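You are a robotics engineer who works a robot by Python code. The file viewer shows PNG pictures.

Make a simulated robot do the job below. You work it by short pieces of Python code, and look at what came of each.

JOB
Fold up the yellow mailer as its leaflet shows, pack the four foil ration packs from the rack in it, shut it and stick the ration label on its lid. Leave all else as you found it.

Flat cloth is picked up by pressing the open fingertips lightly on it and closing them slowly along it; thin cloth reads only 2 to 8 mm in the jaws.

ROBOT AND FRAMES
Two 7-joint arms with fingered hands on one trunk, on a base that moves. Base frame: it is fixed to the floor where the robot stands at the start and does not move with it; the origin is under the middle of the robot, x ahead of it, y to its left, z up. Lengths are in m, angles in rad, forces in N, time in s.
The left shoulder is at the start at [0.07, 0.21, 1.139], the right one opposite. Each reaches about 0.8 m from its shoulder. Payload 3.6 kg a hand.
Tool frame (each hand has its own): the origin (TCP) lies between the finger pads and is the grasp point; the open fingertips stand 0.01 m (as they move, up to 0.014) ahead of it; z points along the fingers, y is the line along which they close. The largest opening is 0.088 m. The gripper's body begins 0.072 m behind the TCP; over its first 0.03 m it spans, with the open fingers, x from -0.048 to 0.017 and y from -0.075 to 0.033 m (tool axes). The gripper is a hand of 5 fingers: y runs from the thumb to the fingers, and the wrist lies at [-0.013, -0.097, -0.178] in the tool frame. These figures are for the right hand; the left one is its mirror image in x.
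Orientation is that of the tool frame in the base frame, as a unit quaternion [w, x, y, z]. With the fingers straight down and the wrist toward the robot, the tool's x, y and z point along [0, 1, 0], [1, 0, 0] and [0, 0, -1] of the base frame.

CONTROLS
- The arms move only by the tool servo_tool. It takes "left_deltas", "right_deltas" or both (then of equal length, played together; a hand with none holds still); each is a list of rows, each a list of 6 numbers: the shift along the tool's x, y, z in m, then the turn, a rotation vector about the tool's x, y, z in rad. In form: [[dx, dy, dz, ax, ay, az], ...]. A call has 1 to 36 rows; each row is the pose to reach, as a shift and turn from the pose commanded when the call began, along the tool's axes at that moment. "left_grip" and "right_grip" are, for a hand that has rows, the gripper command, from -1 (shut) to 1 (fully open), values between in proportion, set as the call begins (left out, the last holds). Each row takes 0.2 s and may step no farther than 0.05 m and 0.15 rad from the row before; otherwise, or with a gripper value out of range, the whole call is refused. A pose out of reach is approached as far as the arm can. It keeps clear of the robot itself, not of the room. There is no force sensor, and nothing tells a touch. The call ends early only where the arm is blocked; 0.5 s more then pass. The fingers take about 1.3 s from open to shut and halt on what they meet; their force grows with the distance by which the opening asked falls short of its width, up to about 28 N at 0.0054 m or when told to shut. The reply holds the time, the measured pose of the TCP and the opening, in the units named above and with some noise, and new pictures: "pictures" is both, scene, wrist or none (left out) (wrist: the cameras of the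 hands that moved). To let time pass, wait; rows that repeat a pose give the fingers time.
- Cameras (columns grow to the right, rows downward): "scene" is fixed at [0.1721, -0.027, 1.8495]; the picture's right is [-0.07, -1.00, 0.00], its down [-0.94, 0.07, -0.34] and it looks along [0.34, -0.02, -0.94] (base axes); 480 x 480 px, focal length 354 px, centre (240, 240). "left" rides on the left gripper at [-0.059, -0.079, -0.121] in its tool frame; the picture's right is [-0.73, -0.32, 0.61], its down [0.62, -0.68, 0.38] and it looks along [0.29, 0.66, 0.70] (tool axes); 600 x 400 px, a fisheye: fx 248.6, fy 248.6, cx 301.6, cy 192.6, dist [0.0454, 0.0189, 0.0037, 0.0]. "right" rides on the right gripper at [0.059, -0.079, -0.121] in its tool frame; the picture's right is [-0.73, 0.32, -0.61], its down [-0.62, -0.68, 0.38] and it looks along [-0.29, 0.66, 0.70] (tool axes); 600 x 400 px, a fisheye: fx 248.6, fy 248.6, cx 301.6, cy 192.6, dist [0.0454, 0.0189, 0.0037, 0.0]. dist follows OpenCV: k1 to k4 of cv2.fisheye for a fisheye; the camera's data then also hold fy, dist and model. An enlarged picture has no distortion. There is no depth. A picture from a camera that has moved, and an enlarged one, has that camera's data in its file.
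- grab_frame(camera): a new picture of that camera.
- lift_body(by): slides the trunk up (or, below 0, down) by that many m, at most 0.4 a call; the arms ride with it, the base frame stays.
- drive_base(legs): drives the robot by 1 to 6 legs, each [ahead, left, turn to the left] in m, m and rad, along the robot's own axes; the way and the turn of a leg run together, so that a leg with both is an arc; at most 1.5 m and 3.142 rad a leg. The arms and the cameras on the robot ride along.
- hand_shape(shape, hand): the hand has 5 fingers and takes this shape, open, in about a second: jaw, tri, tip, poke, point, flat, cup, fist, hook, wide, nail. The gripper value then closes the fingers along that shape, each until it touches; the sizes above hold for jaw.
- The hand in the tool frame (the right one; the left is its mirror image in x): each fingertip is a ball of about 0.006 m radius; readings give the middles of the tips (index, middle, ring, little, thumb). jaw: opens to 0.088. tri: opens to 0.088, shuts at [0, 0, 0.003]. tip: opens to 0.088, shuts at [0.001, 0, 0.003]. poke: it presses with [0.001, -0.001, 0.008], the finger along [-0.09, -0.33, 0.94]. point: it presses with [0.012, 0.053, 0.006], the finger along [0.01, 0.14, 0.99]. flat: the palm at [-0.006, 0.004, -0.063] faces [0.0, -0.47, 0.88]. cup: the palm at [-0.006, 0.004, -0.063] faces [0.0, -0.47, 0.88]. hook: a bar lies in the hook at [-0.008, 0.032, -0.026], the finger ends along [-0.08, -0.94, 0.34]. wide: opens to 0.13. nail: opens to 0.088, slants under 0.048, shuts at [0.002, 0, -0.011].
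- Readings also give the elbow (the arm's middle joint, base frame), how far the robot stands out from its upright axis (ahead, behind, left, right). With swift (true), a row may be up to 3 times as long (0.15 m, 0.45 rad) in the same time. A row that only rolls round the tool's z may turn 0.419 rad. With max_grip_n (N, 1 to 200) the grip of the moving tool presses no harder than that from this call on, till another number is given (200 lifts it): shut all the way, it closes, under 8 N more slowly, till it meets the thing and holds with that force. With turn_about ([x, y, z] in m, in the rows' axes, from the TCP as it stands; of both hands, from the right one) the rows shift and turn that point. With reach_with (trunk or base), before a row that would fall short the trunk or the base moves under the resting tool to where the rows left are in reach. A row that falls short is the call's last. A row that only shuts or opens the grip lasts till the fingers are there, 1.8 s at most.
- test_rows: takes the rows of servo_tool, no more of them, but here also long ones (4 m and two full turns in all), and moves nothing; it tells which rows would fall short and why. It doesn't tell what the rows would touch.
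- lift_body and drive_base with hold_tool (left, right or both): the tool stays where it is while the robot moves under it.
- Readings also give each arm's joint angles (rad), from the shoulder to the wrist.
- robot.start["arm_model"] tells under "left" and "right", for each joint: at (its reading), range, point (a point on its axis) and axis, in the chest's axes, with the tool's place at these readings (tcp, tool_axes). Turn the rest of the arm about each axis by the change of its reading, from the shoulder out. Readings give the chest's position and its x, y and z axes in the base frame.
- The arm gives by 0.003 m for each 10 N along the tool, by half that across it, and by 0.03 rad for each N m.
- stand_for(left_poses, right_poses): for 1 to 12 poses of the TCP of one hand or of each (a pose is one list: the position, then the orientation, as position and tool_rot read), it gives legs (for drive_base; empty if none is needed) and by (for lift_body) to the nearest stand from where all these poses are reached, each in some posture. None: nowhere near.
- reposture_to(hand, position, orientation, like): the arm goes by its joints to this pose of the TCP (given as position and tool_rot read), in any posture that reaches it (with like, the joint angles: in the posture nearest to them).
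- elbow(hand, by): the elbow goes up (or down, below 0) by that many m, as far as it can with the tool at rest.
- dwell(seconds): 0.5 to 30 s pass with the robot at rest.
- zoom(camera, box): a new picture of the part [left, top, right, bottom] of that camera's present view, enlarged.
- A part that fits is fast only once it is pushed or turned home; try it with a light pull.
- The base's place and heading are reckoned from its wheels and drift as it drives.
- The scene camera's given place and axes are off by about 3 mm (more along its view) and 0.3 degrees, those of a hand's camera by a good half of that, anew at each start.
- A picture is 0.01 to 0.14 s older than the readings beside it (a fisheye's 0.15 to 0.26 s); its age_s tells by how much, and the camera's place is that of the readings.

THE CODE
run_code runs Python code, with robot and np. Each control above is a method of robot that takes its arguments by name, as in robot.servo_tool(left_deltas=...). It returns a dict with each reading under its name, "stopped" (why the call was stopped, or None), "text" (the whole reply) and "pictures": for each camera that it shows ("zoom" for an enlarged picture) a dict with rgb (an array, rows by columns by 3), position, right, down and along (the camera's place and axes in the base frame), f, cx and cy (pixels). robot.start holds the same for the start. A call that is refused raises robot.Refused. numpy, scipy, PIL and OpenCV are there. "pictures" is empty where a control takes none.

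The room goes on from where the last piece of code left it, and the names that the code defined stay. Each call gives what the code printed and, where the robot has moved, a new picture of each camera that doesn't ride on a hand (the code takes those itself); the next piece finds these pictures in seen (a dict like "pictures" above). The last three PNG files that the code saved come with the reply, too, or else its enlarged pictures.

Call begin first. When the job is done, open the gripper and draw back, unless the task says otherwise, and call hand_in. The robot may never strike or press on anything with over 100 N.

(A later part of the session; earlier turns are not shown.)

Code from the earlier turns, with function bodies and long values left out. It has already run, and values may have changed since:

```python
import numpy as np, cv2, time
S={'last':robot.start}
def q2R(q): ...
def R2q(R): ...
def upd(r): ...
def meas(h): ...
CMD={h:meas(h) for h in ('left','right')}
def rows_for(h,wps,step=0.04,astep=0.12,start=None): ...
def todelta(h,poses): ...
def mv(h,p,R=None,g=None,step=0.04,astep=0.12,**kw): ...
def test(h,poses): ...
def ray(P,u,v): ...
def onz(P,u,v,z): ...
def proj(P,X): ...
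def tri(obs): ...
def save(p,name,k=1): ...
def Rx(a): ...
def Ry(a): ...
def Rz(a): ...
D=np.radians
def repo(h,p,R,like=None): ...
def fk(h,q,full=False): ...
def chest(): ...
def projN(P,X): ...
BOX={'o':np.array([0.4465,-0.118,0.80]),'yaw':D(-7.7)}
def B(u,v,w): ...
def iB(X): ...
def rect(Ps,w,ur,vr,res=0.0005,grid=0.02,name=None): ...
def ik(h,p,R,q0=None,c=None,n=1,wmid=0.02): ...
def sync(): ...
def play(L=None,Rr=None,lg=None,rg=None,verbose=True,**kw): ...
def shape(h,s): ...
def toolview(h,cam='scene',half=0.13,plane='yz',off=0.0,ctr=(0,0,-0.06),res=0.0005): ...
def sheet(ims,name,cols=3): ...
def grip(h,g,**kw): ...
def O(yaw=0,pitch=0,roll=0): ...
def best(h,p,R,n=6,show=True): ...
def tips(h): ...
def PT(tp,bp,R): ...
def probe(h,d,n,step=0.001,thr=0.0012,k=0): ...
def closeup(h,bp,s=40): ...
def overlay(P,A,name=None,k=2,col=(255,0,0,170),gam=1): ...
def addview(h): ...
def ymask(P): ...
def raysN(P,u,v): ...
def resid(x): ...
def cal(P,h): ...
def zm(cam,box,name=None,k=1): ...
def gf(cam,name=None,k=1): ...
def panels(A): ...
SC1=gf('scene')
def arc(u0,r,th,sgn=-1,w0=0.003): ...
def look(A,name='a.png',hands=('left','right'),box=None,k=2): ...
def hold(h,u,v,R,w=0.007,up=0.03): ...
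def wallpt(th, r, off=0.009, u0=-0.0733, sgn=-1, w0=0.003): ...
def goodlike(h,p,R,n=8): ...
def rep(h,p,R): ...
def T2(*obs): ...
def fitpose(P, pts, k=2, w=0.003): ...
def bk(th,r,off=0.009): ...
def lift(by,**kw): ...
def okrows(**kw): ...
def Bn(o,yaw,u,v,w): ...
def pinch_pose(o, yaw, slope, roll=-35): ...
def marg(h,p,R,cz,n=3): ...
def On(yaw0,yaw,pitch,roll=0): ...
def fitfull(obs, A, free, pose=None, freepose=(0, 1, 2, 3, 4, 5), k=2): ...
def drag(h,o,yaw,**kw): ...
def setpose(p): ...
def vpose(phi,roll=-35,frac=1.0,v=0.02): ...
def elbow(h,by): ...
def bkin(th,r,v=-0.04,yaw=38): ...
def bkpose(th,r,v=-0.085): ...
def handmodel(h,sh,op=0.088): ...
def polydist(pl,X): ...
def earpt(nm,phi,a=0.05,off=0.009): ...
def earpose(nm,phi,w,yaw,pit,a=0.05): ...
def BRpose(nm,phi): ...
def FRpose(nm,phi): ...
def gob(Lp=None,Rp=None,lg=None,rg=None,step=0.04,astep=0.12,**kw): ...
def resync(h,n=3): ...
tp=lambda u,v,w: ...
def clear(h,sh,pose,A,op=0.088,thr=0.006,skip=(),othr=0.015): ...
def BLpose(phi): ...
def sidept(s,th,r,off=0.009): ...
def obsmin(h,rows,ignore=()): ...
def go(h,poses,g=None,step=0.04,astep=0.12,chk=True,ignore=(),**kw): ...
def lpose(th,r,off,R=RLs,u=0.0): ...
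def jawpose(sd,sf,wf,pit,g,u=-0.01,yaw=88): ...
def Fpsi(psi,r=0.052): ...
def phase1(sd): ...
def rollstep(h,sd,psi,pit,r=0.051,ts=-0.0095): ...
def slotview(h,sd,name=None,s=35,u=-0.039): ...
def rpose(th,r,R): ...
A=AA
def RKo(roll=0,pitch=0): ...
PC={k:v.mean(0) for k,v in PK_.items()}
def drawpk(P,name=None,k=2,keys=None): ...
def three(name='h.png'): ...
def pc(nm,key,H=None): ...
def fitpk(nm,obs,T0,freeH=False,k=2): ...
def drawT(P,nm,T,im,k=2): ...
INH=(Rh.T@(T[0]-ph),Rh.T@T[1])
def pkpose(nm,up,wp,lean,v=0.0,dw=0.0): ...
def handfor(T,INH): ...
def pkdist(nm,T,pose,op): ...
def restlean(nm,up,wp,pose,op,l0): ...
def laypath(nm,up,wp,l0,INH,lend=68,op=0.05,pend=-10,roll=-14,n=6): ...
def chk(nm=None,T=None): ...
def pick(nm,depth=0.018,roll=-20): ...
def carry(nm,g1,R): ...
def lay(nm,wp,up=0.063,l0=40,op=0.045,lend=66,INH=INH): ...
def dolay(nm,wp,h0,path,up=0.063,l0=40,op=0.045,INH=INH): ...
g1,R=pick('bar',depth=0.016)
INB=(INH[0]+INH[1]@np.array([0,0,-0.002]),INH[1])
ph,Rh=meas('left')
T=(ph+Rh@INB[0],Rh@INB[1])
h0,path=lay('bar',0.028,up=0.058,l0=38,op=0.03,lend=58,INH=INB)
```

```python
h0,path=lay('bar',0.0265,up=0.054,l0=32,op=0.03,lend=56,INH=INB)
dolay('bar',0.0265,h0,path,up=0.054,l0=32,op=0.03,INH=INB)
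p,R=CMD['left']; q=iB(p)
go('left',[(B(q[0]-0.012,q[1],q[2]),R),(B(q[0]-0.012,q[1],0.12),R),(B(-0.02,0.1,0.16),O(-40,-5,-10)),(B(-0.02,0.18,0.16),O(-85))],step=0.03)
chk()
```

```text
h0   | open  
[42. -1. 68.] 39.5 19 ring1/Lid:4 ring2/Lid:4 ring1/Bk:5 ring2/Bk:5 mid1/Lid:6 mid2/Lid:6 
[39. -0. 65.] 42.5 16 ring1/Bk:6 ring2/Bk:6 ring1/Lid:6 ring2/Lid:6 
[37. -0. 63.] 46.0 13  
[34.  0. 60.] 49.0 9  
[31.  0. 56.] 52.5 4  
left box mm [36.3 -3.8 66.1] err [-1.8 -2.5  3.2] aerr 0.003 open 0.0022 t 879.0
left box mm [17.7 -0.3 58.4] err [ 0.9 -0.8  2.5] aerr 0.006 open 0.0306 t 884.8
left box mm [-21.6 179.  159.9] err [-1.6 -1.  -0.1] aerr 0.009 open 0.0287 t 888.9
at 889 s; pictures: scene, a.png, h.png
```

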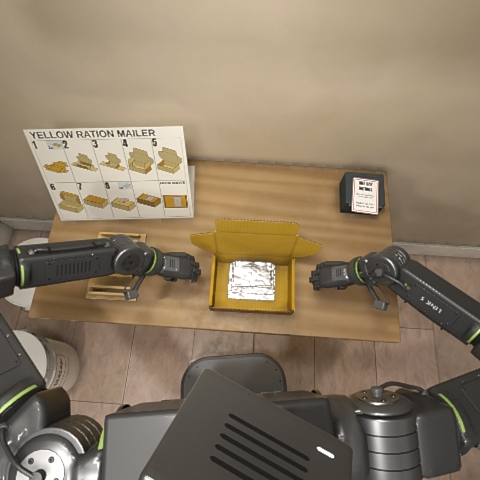

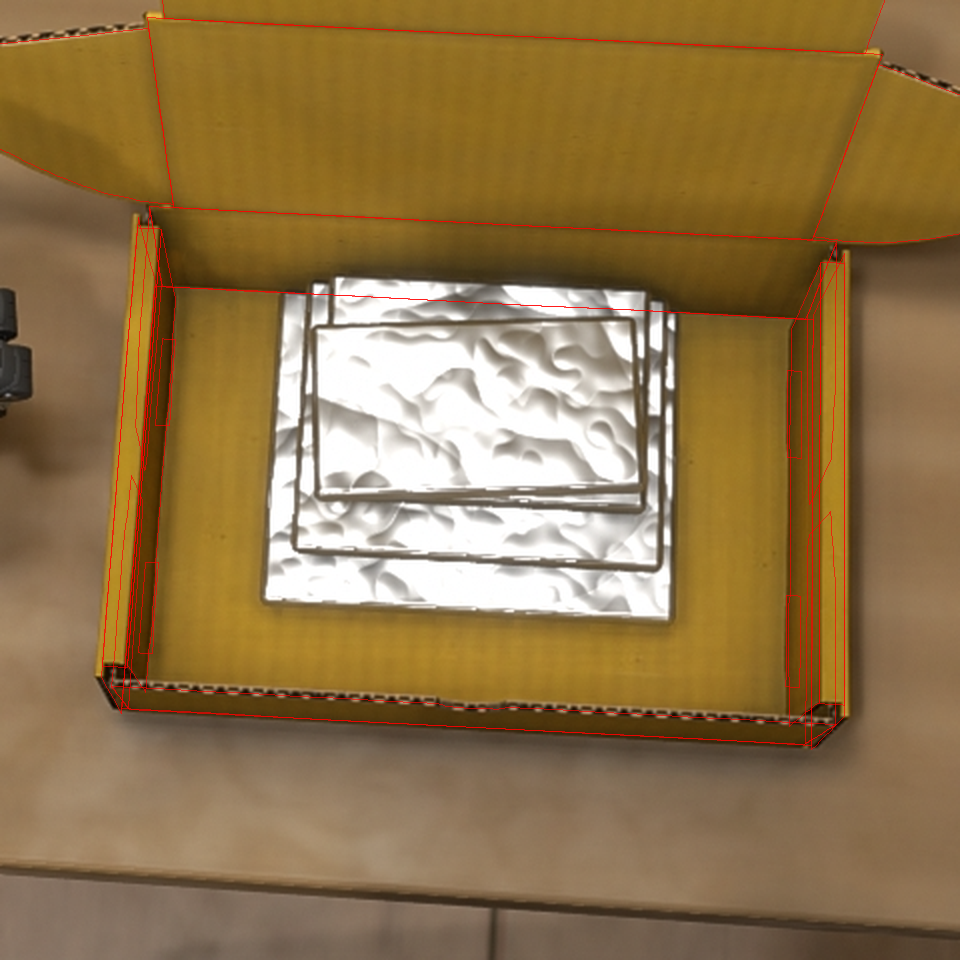

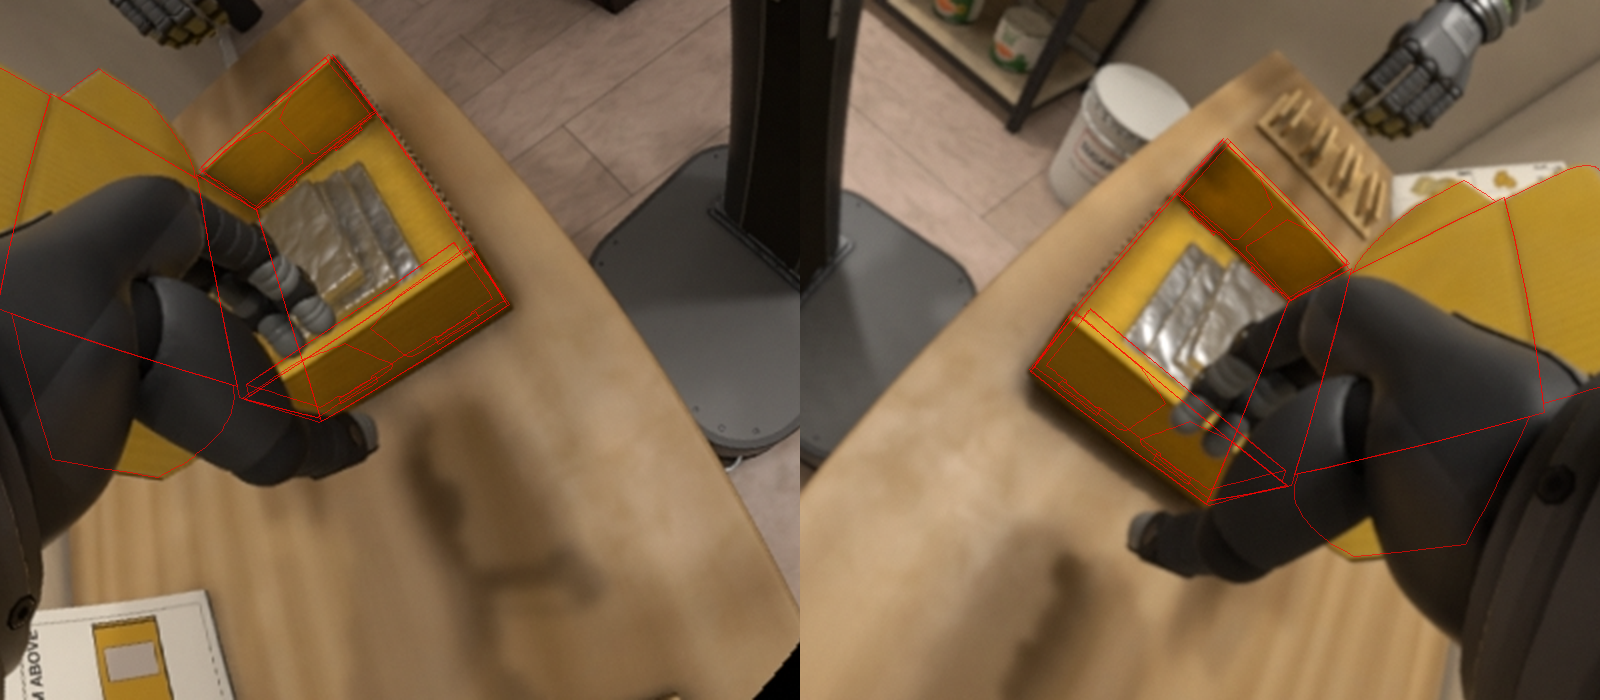

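```python
print(S['last']['trunk travel left (down, up)'],S['last']['chest position'])
def frameof(A,nm):
    pl=panels(A)
    if nm in('WL','WR'):
        P_=pl[nm]; lid=pl['Lid']; el=lid[1]-lid[0]; el/=np.linalg.norm(el); sd=1 if nm=='WL' else -1
        o=lid[3] if sd>0 else lid[0]; nin=np.array([-el[2],0,el[0]]); th=D(A[nm]); ev=np.array([0,sd,0.])
        er=ev*np.cos(th)+nin*np.sin(th); nout=-(-ev*np.sin(th)+nin*np.cos(th)); return o,er,el,nout
    if nm=='T':
        P_=pl['T']; o=(P_[0]+P_[-1])/2; er=P_[1]-P_[0]; er/=np.linalg.norm(er); return o,er,np.array([0,1.,0]),np.array([er[2],0,-er[0]])
    if nm=='Lid':
        P_=pl['Lid']; o=(P_[0]+P_[3])/2; er=P_[1]-P_[0]; er/=np.linalg.norm(er); return o,er,np.array([0,1.,0]),np.array([er[2],0,-er[0]])
def onpanel(A,nm,r,s,off=0.0):
    o,er,el,n=frameof(A,nm); return o+er*r+el*s+n*off
JI={'left':np.array([-0.005,0.049,0.002]),'right':np.array([0.005,0.049,0.002])}
def wingpose(h,th,R,r=0.054,s=0.104,A_=None):
    nm='WL' if h=='left' else 'WR'; AA=dict(A_ or A); AA[nm]=th
    return PT(JI[h],onpanel(AA,nm,r,s,0.0075),R),AA
A['WR']=10
for roll in (20,30):
  for v in (-0.02,):
    ps=(B(*onpanel(A,'T',0.045,v)),O(0,0,roll)); print('hold',roll,np.round(iB(ps[0])*1000),clear('right','jaw',ps,A,op=0.03,thr=0.008)); best('right',*ps)
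for yaw,pit,roll in [(0,0,-20),(-15,0,-15)]:
  print(yaw,pit,roll)
  for th in (-10,0,30,60,90,110,128):
    ps,AA=wingpose('left',th,O(yaw,pit,roll)); b=best('left',*ps,show=False); print(th,np.round(iB(ps[0])*1000),clear('left','jaw',ps,AA,thr=0.008),round(b[0][1],2) if b else None)
```

```text
[-0.856, 0.084] [0.0032, 0.0, 1.3158]
hold 20 [ 93. -20. 267.]  
[(0.3, [1.41, 0.95, -1.7, 2.22, -2.48, 1.08, -1.38], [0.27, -0.44, 1.28]), (0.3, [1.46, 0.95, -1.76, 2.22, -2.48, 1.06, -1.35], [0.27, -0.44, 1.29]), (0.3, [1.41, 0.95, -1.71, 2.22, 0.66, -1.08, 1.76], [0.27, -0.44, 1.28]), (0.3, [1.41, 0.95, -1.71, 2.22, 0.66, -1.08, 1.76], [0.27, -0.44, 1.28])]
hold 30 [ 93. -20. 267.]  
[(0.29, [1.11, 1.03, -1.41, 2.22, -2.52, 0.95, -1.44], [0.24, -0.46, 1.24]), (0.29, [1.1, 1.03, -1.4, 2.22, 0.62, -0.95, 1.69], [0.23, -0.46, 1.24]), (0.29, [1.1, 1.03, -1.4, 2.22, 0.62, -0.95, 1.69], [0.24, -0.46, 1.24])]
0 0 -20
-10 [ 55. 162. 180.] idx1/WL:-2 idx2/WL:-2 mid2/WL:-2 mid1/WL:-1 idx0/WL:6 mid0/WL:7  0.45
0 [ 45. 164. 181.] idx1/WL:-2 idx2/WL:-1 mid2/WL:1 mid1/WL:1 idx0/WL:6  0.41
30 [ 17. 160. 183.] idx2/WL:-0 idx1/WL:1 mid2/WL:7 mid1/WL:8  0.31
60 [ -5. 143. 185.] idx2/WL:-0 idx1/WL:2  0.24
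90 [-16. 117. 186.] idx2/WL:-0 idx1/WL:3  0.22
110 [-15.  98. 185.] idx2/WL:0 idx1/WL:3  0.24
128 [ -9.  83. 185.] idx2/WL:-0 idx1/WL:3  0.23
-15 0 -15
-10 [ 58. 174. 181.] idx1/WL:-1 idx2/WL:-1 mid1/WL:2 mid2/WL:2 idx0/WL:7  0.51
0 [ 48. 176. 181.] idx1/WL:-1 idx2/WL:-1 mid2/WL:4 mid1/WL:4 idx0/WL:7  0.48
30 [ 21. 173. 183.] idx2/WL:-0 idx1/WL:1  0.37
60 [ -2. 156. 185.] idx2/WL:-0 idx1/WL:2  0.29
90 [-13. 130. 186.] idx2/WL:-0 idx1/WL:2  0.26
110 [-12. 111. 186.] idx2/WL:0 idx1/WL:2  0.28
128 [ -6.  95. 185.] idx2/WL:-0 idx1/WL:2 mid2/WL:8  0.31
at 889 s; pictures: none, as the robot has not moved
```

```python
RH=O(0,0,25); hp=onpanel(A,'T',0.045,-0.02)+[0.002,0,0]
go('right',[(B(-0.0,-0.19,0.26),O(60,0,10)),(B(0.06,-0.10,0.335),O(20,0,20)),(B(hp[0],hp[1],0.325),RH)],g=-0.3)
RLw=O(-15,0,-15); ps,_=wingpose('left',-10,RLw); q=iB(ps[0])
go('left',[(B(-0.0,0.19,0.25),O(-55,0,-8)),(B(q[0],q[1],0.25),RLw)],g=1,max_grip_n=200)
print(S['last']['left_joint angles'],S['last']['right_joint angles'])
look(A)
```

```text
NOT RUN: ['right hand would fall short: row 7, 8, 9, 10, 11, 12, 13, 14 (row 7: joint 7 at its end (1 is at the shoulder); short by 0.012 m and 0.07 rad; another posture of the arm reaches the last pose; with reach_with the robot looks for a place from which the rows are in reach)']
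Traceback (most recent call last):
  File "code127", line 2, in <module>
    go('right',[(B(-0.0,-0.19,0.26),O(60,0,10)),(B(0.06,-0.10,0.335),O(20,0,20)),(B(hp[0],hp[1],0.325),RH)],g=-0.3)
    ~~^^^^^^^^^^^^^^^^^^^^^^^^^^^^^^^^^^^^^^^^^^^^^^^^^^^^^^^^^^^^^^^^^^^^^^^^^^^^^^^^^^^^^^^^^^^^^^^^^^^^^^^^^^^^^
  File "code77", line 18, in go
    if chk and not okrows(**{h:rows}): raise RuntimeError('unreachable')
                                       ^^^^^^^^^^^^^^^^^^^^^^^^^^^^^^^^^
RuntimeError: unreachable
at 889 s; pictures: scene
```

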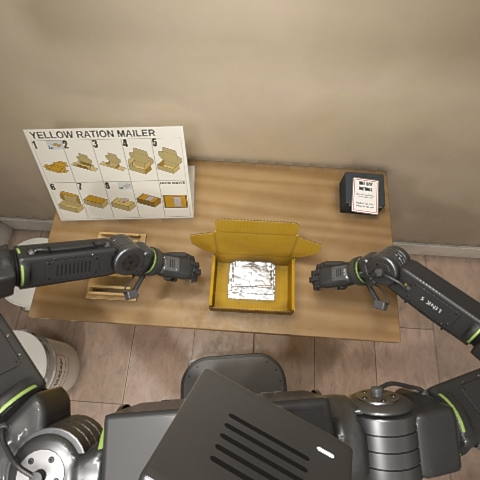

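```python
go('right',[(B(0.0,-0.34,0.26),O(70,0,0))])
p,R=B(0.01,-0.34,0.29),O(50,0,15)
b=best('right',p,R,n=10)
c=[x for x in b if x[2][5]<0 and x[2][2]<0]; print(c[0][2])
repo('right',p,R,like=c[0][2])
```

```text
right box mm [  -0.1 -340.3  259.3] err [-0.1 -0.3 -0.7] aerr 0.003 open 0.0302 t 890.6
[(0.58, [0.05, 1.98, -0.66, 1.82, -0.33, 0.81, 1.85], [0.09, -0.5, 1.42]), (0.58, [0.05, 1.99, -0.65, 1.82, -0.33, 0.81, 1.85], [0.09, -0.5, 1.42]), (0.21, [2.39, 0.47, 2.36, 1.82, -2.14, -1.13, -2.31], [0.27, -0.37, 1.49]), (0.21, [2.39, 0.47, 2.36, 1.82, -2.14, -1.13, -2.31], [0.27, -0.37, 1.49]), (0.2, [-0.43, 2.36, -0.63, 1.82, -2.66, -0.84, -1.94], [0.18, -0.44, 1.49]), (0.2, [-0.43, 2.36, -0.63, 1.82, -2.66, -0.84, -1.94], [0.18, -0.44, 1.49]), (0.19, [2.41, 0.49, 2.37, 1.82, 0.98, 1.11, 0.84], [0.26, -0.37, 1.5]), (0.19, [2.41, 0.49, 2.37, 1.82, 0.98, 1.11, 0.84], [0.26, -0.37, 1.5]), (0.12, [-0.76, 1.26, 0.79, 1.82, 1.97, -1.29, -0.71], [0.04, -0.51, 1.25])]
[-0.4291  2.3583 -0.6336  1.816  -2.6616 -0.8434 -1.9414]
right [ 0.3582 -0.4228  1.0902] err [-0.0004 -0.0023  0.0002] None [-0.428, 2.367, -0.637, 1.826, -2.656, -0.843, -1.948] [0.1769, -0.4385, 1.4926]
at 894 s; pictures: scene
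```

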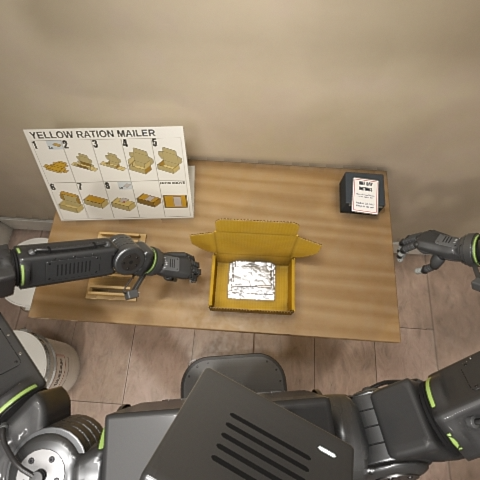

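```python
p,R=B(0.07,-0.30,0.33),O(5,0,20)
b=best('right',p,R,n=16)
c=[x for x in b if x[2][5]<0 and x[2][2]<0 and x[2][4]>0]; print([np.round(x[2],2) for x in c])
```

```text
[(0.33, [-0.59, 1.22, 0.73, 2.07, 1.46, -1.08, 0.4], [0.04, -0.5, 1.23]), (0.33, [-0.59, 1.22, 0.73, 2.07, 1.46, -1.08, 0.4], [0.04, -0.5, 1.23]), (0.28, [-0.12, 2.28, -0.56, 2.07, 0.4, 0.2, 2.01], [0.12, -0.45, 1.5]), (0.28, [-0.12, 2.28, -0.56, 2.07, 0.4, 0.2, 2.01], [0.12, -0.45, 1.5]), (0.27, [-0.62, 1.23, 0.74, 2.07, -1.67, 1.07, -2.73], [0.04, -0.5, 1.24]), (0.27, [-0.62, 1.23, 0.74, 2.07, -1.67, 1.07, -2.73], [0.04, -0.5, 1.24]), (0.27, [-0.62, 1.23, 0.74, 2.07, -1.67, 1.07, -2.73], [0.04, -0.5, 1.24]), (0.26, [1.01, 1.79, -1.18, 2.07, -1.44, 0.66, -2.74], [0.04, -0.51, 1.35]), (0.25, [2.4, 0.17, 2.31, 2.07, -1.48, -1.04, -1.93], [0.29, -0.28, 1.52]), (0.25, [2.4, 0.17, 2.31, 2.07, -1.48, -1.04, -1.93], [0.29, -0.28, 1.52]), (0.24, [2.41, 0.18, 2.32, 2.07, 1.65, 1.02, 1.21], [0.28, -0.28, 1.53]), (0.24, [2.41, 0.18, 2.32, 2.07, 1.65, 1.02, 1.21], [0.28, -0.28, 1.53]), (0.24, [2.42, 0.19, 2.33, 2.07, -1.5, -1.01, -1.93], [0.28, -0.29, 1.53]), (0.19, [-0.2, 2.38, -0.57, 2.07, -2.28, -0.27, -1.54], [0.14, -0.43, 1.52]), (0.19, [-0.2, 2.38, -0.57, 2.07, -2.28, -0.27, -1.54], [0.14, -0.43, 1.52])]
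[]
at 894 s; pictures: none, as the robot has not moved
```

```python
repo('right',p,R,like=[1.3,1.5,-1.4,2.07,1.6,-0.7,0.5])
RH=O(0,0,25); hp=onpanel(A,'T',0.045,-0.02)+[0.002,0,0]
print(okrows(right=rows_for('right',[(B(hp[0],hp[1],0.325),RH),(B(*hp),RH)],0.04,0.12)))
```

```text
right [ 0.4226 -0.3902  1.1302] err [-0.0005 -0.0019  0.0002] None [1.19, 1.787, -1.318, 2.084, 1.667, -0.709, 0.415] [0.039, -0.518, 1.3346]
True
at 899 s; pictures: scene
```

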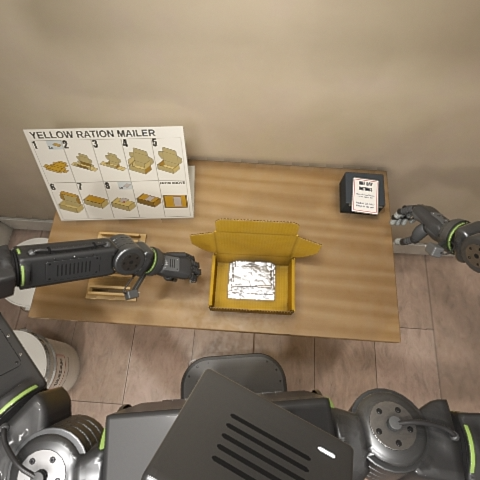

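```python
go('right',[(B(hp[0],hp[1],0.325),RH)],g=-0.3)
RLw=O(-15,0,-15); ps,_=wingpose('left',-10,RLw); q=iB(ps[0])
go('left',[(B(-0.0,0.19,0.25),O(-55,0,-8)),(B(q[0],q[1],0.25),RLw)],g=1,max_grip_n=200)
print(S['last']['left_joint angles'],S['last']['right_joint angles'])
look(A)
```

```text
right box mm [ 95.9 -21.  323.3] err [ 0.4 -1.  -1.7] aerr 0.003 open 0.0302 t 901.8
left box mm [ 56.3 172.9 250.5] err [-1.4 -1.3  0.5] aerr 0.003 open 0.088 t 904.5
[1.613, 0.874, -1.944, 2.121, 0.887, -0.724, 1.269] [1.258, 1.004, -1.335, 2.269, 0.824, -1.168, 1.611]
at 905 s; pictures: scene, a.png, h.png
```

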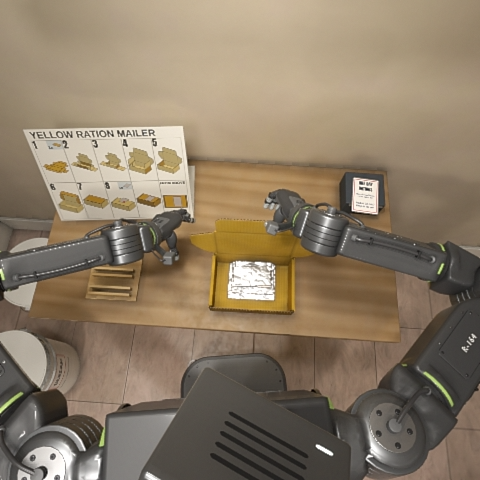

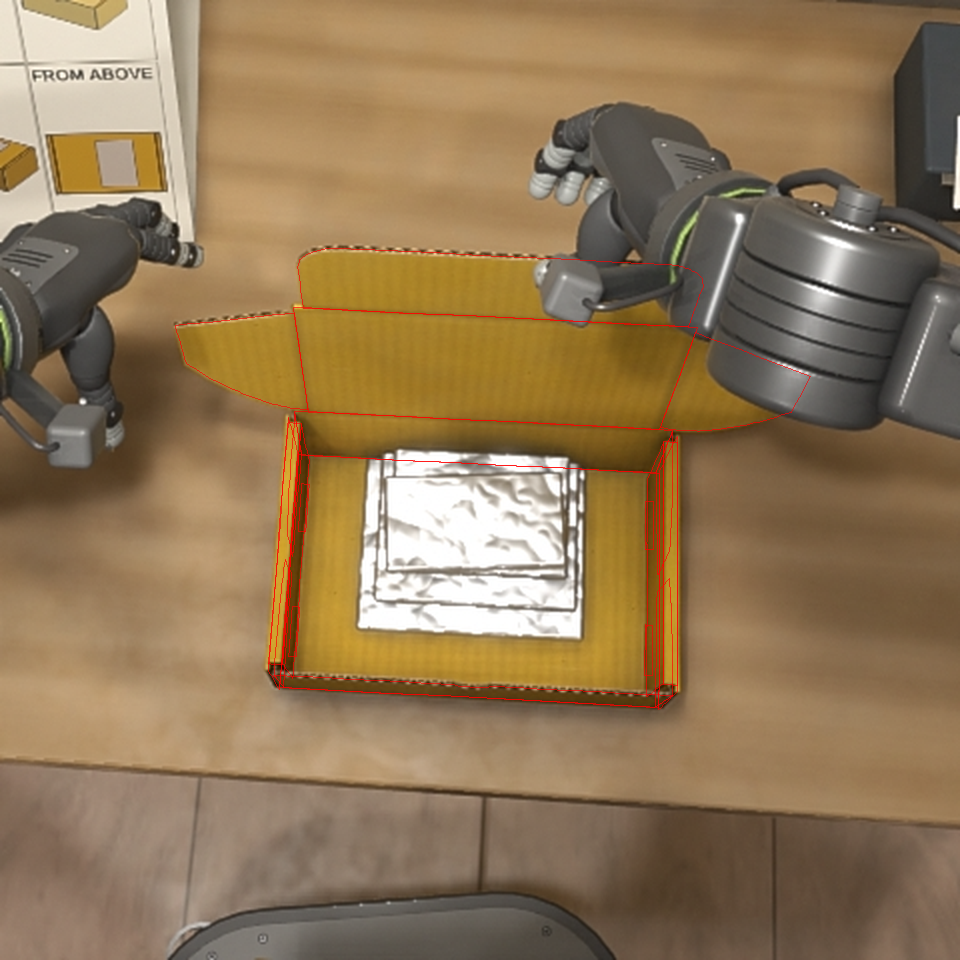

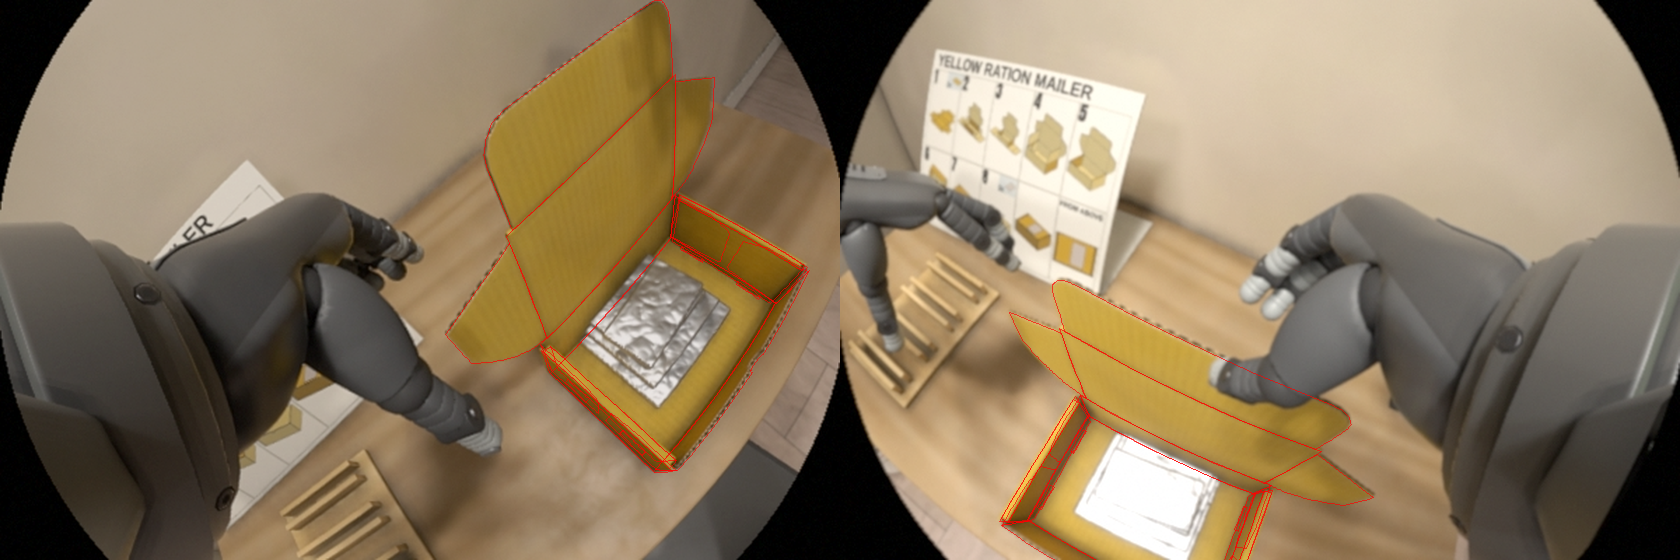

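```python
hp=onpanel(A,'T',0.038,-0.02)+[0.003,0,0]
go('right',[(B(*hp),RH)],step=0.015)
r=grip('right',-1,max_grip_n=12); print(tips('right')[[0,1,2,4]])
go('left',[ps],step=0.02)
go('left',[wingpose('left',th,RLw)[0] for th in range(0,71,7)],step=0.01)
AA=dict(A,WL=70); look(AA)
```

```text
right box mm [ 96.8 -20.6 259.5] err [ 0.9 -0.6 -0.1] aerr 0.003 open 0.0302 t 906.1
right box mm [ 96.6 -20.4 259.3] err [ 0.7 -0.4 -0.3] aerr 0.006 open 0.0003 t 908.1
[[ 0.1012 -0.0162  0.258 ]
 [ 0.1017 -0.0275  0.2532]
 [ 0.101  -0.0416  0.2487]
 [ 0.0902 -0.0191  0.2563]]
left box mm [ 55.8 175.3 181.6] err [-1.9  1.1  1. ] aerr 0.004 open 0.088 t 909.5
left box mm [ -6.6 148.6 187.1] err [0.4 0.8 1.5] aerr 0.006 open 0.085 t 912.2
at 912 s; pictures: scene, a.png, h.png
```

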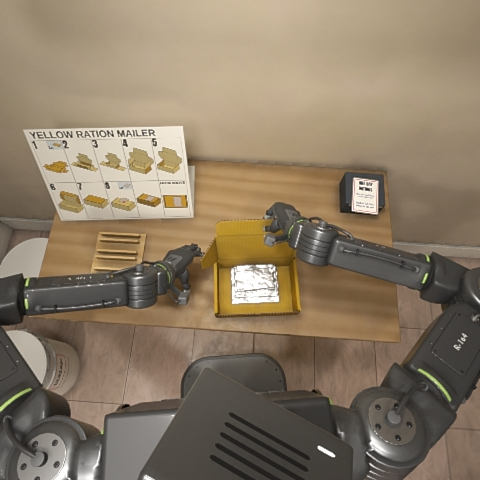

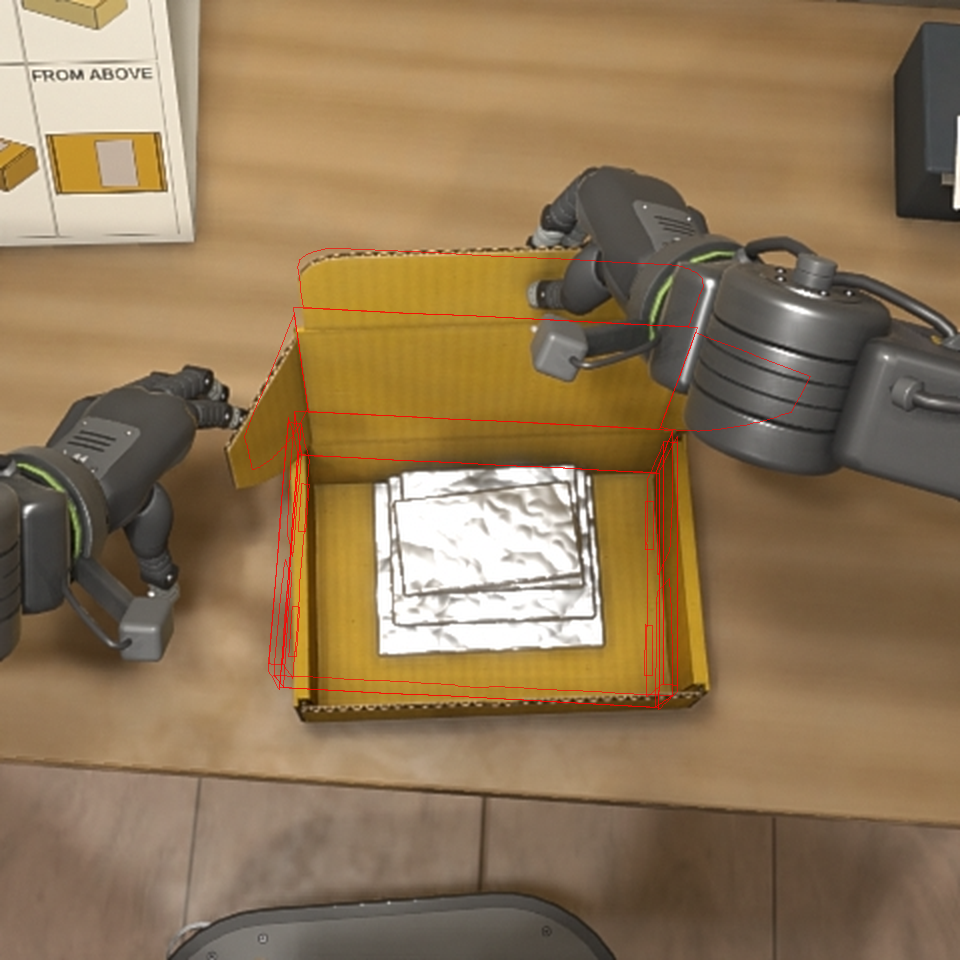

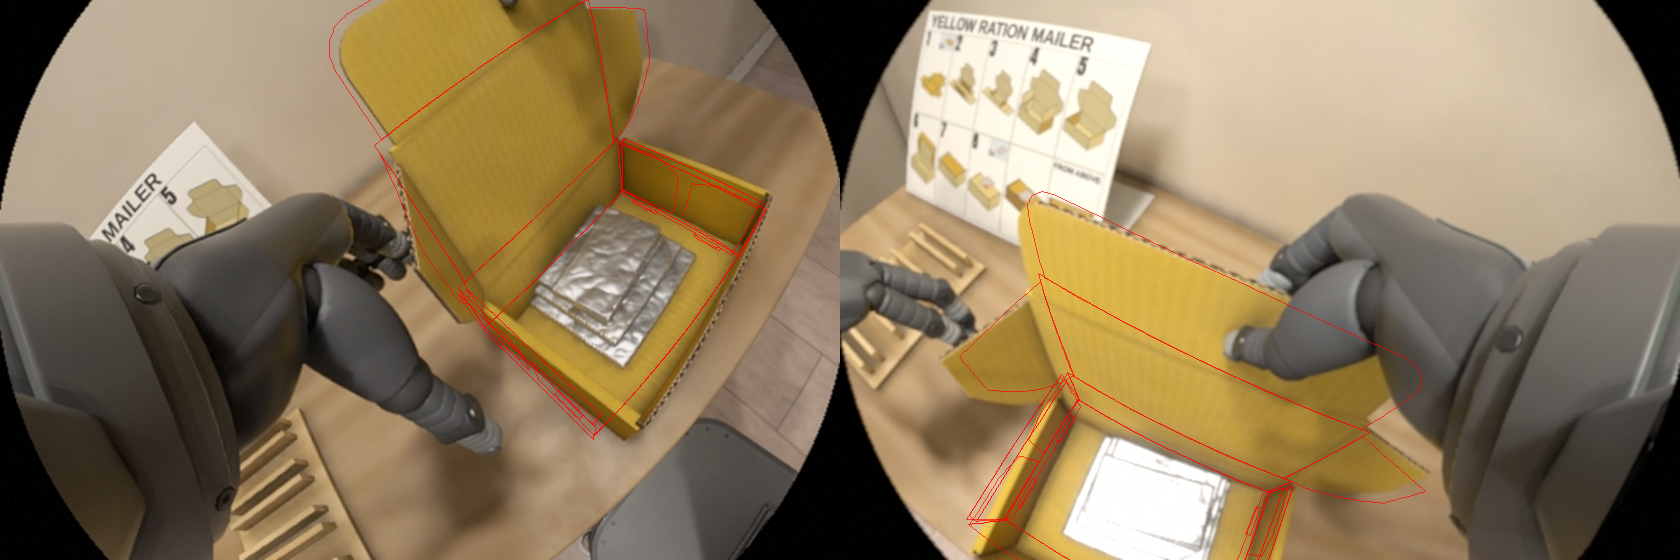

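```python
Z=S['Z']; k14=1.4
obs=[(Z,'F',7,303,711),(Z,'F',1,696,694),(Z,'Lid',2,300,330),(Z,'WL',7,227,448),(Z,'WL',6,238,487),(Z,'SR',2,685,440),
 (S['left'],'Lid',2,392*2/1.4,148*2/1.4),(S['left'],'WL',6,460*2/1.4,322*2/1.4),(S['left'],'F',1,766*2/1.4,196*2/1.4),(S['left'],'Lid',1,592*2/1.4,8*2/1.4),(S['right'],'WL',7,(941-840)*2/1.4,361*2/1.4),(S['right'],'WL',6,(969-840)*2/1.4,400*2/1.4)]
p,AA=fitfull(obs,dict(A,WL=55),['Bk','Lid','WL'],freepose=(0,1,5))
setpose(p); A=AA
overlay(Z,A,'a.png',k=2); sheet([overlay(S[h],A,k=1.4,gam=0.8) for h in ('left','right')],'h.png',2)
print(tips('right')[[0,1,2,4]],tips('left')[:2])
```

```text
pose [ -7.1 -10.6   0. ] [0.  0.  4.1] {'Bk': 92.5, 'Lid': -11.2, 'WL': 53.6} res [4.1 2.5 1.  1.2 1.5 2.2 0.4 1.1 4.3 7.1 1.1 2. ]
BOX [ 0.3825 -0.0915  0.8   ] -3.0600147275358895
[[ 0.1075 -0.0122  0.2587]
 [ 0.1072 -0.0263  0.2519]
 [ 0.1051 -0.0393  0.2484]
 [ 0.0962 -0.0169  0.2554]] [[0.0531 0.139  0.1859]
 [0.0618 0.1509 0.1815]]
at 912 s; pictures: a.png, h.png
```

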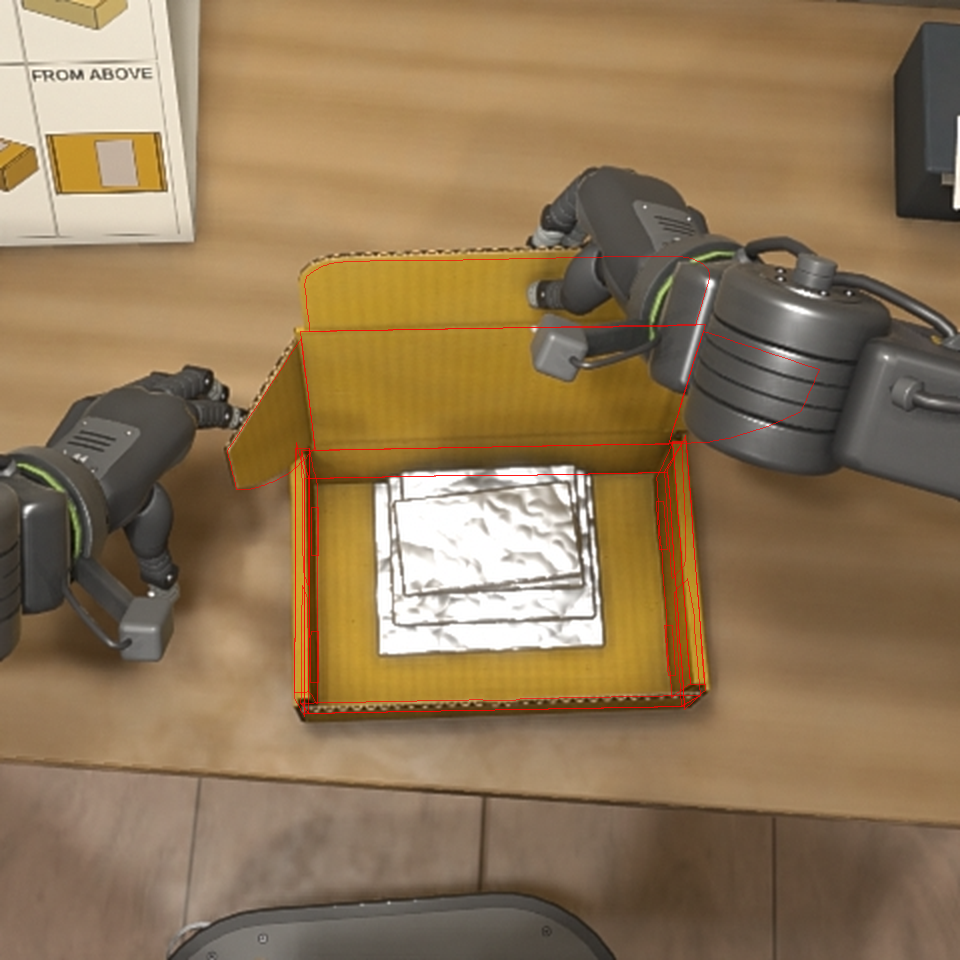

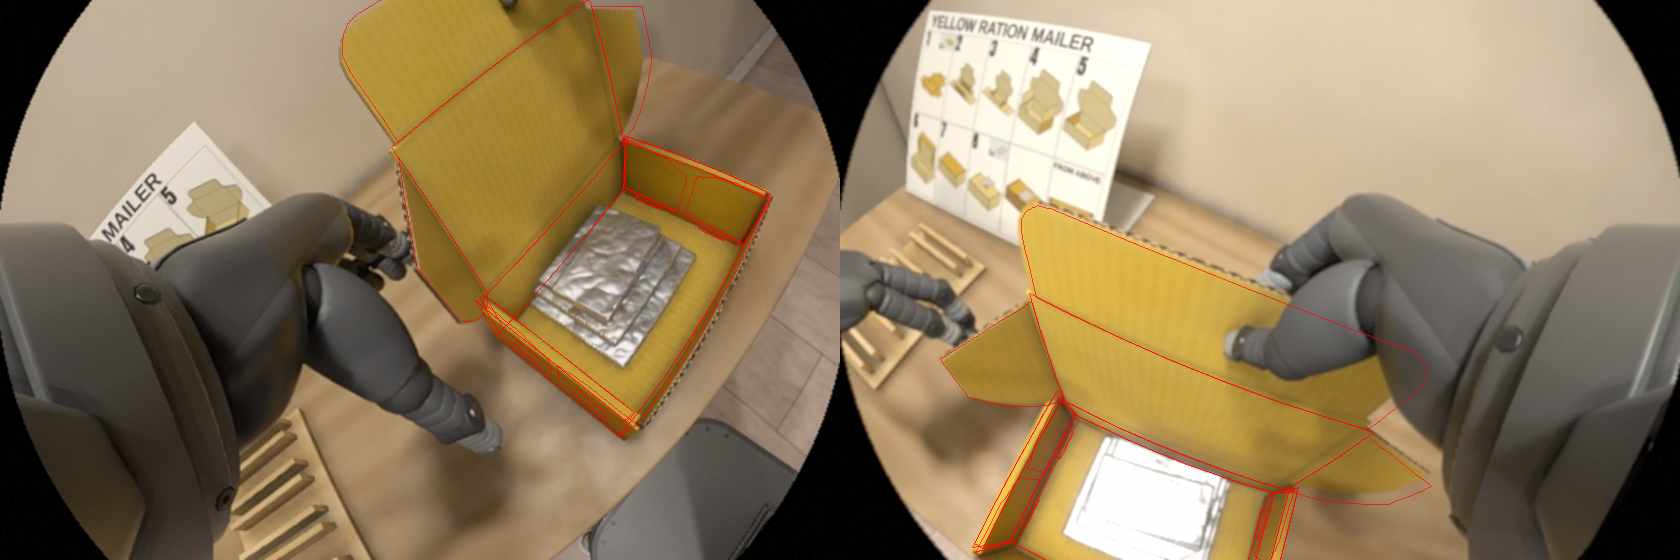

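```python
RLw=O(-19,0,-15)
go('left',[wingpose('left',th,RLw,r=0.050+0.004*min(1,(th-60)/30))[0] for th in range(62,105,7)],step=0.01)
AA=dict(A,WL=100); look(AA); print(tips('left')[:2])
```

```text
left box mm [-11.6 118.5 190.5] err [ 0.9 -1.2  1.2] aerr 0.002 open 0.087 t 914.5
[[0.0253 0.0995 0.1874]
 [0.0385 0.1104 0.185 ]]
at 914 s; pictures: scene, a.png, h.png
```

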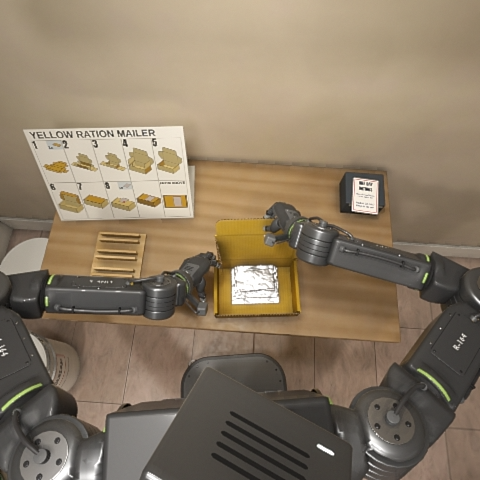

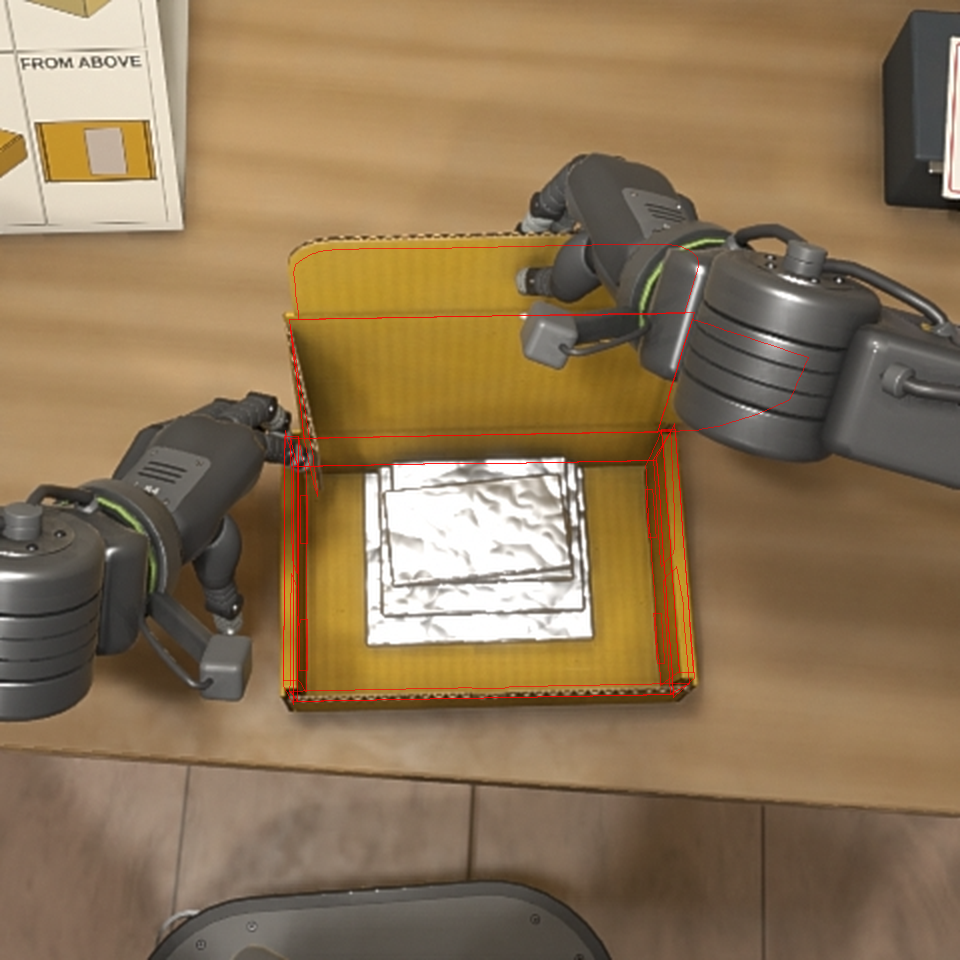

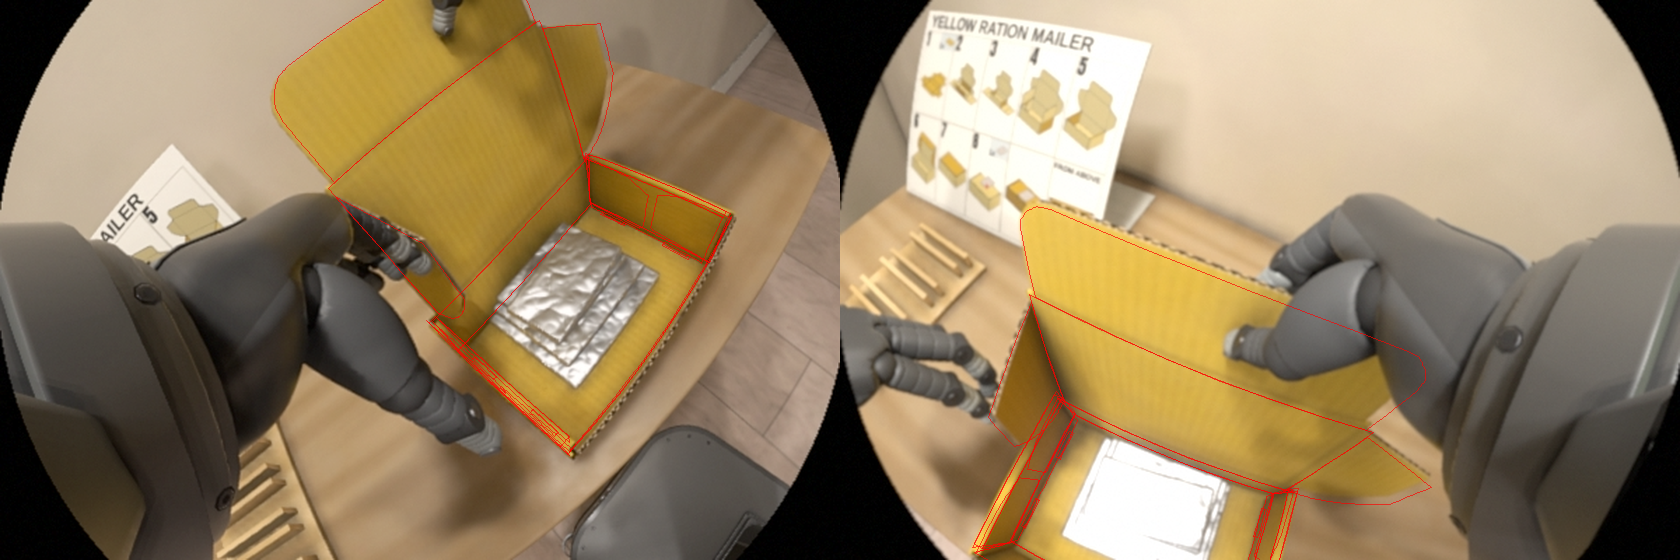

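```python
go('left',[wingpose('left',th,RLw,r=0.052)[0] for th in (108,114,120,126)],step=0.01)
print(tips('left')[:2])
upd(robot.dwell(seconds=3))
def wz(sd,AA,s=32):
    c=proj(SC1,B(0.055,sd*0.10,0.18)); Q=zm('scene',[c[0]-s,c[1]-s,c[0]+s,c[1]+s]); return Q,overlay(Q,AA,k=1.5)
Q,a=wz(1,dict(A,WL=126))
go('left',[wingpose('left',th,RLw,r=0.052)[0] for th in (115,100,85,70)],step=0.01)
Q,b=wz(1,dict(A,WL=90))
sheet([a,b],'s.png',2)
```

```text
left box mm [ -5.  101.4 189.1] err [-0.2  0.4  0.9] aerr 0.002 open 0.0852 t 915.9
[[0.0343 0.0824 0.1861]
 [0.045  0.0933 0.1836]]
left box mm [ -5.3 151.1 189.4] err [-0.6  0.8  1.3] aerr 0.002 open 0.0869 t 921.1
at 921 s; pictures: scene, s.png
```

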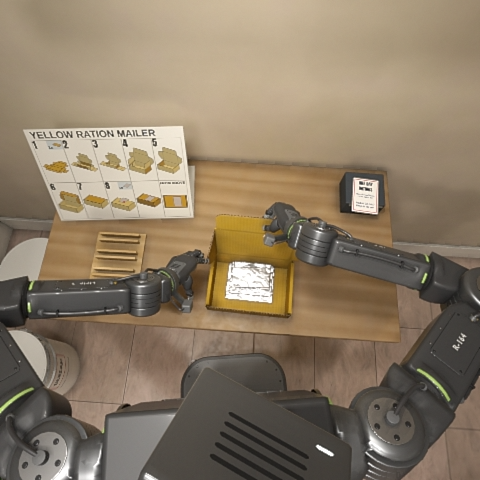

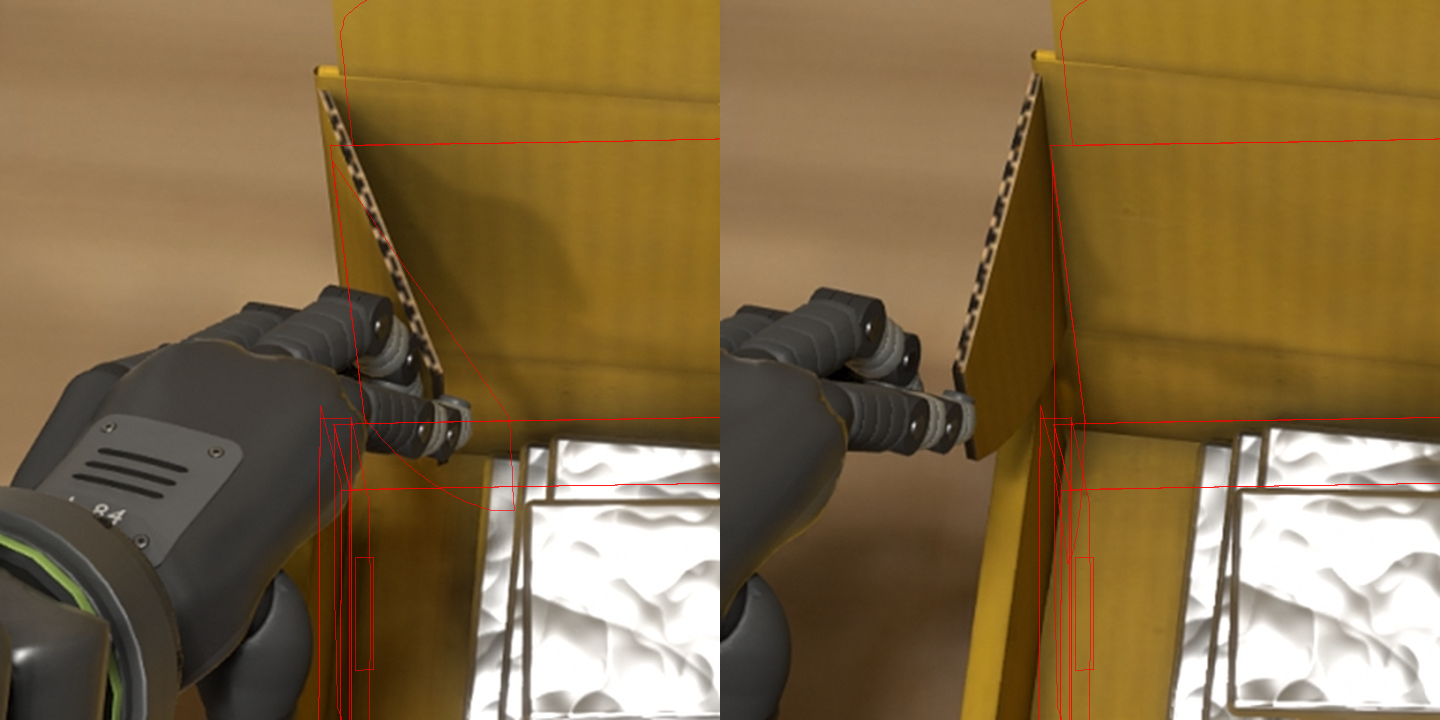

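```python
p_,R_=CMD['left']; go('left',[(p_+Rz(BOX['yaw'])@[0.005,0.012,0],R_)])
look(A)
```

```text
left box mm [ -0.5 161.3 188.3] err [-0.9 -1.   0.2] aerr 0.002 open 0.0869 t 921.7
at 922 s; pictures: scene, a.png, h.png
```

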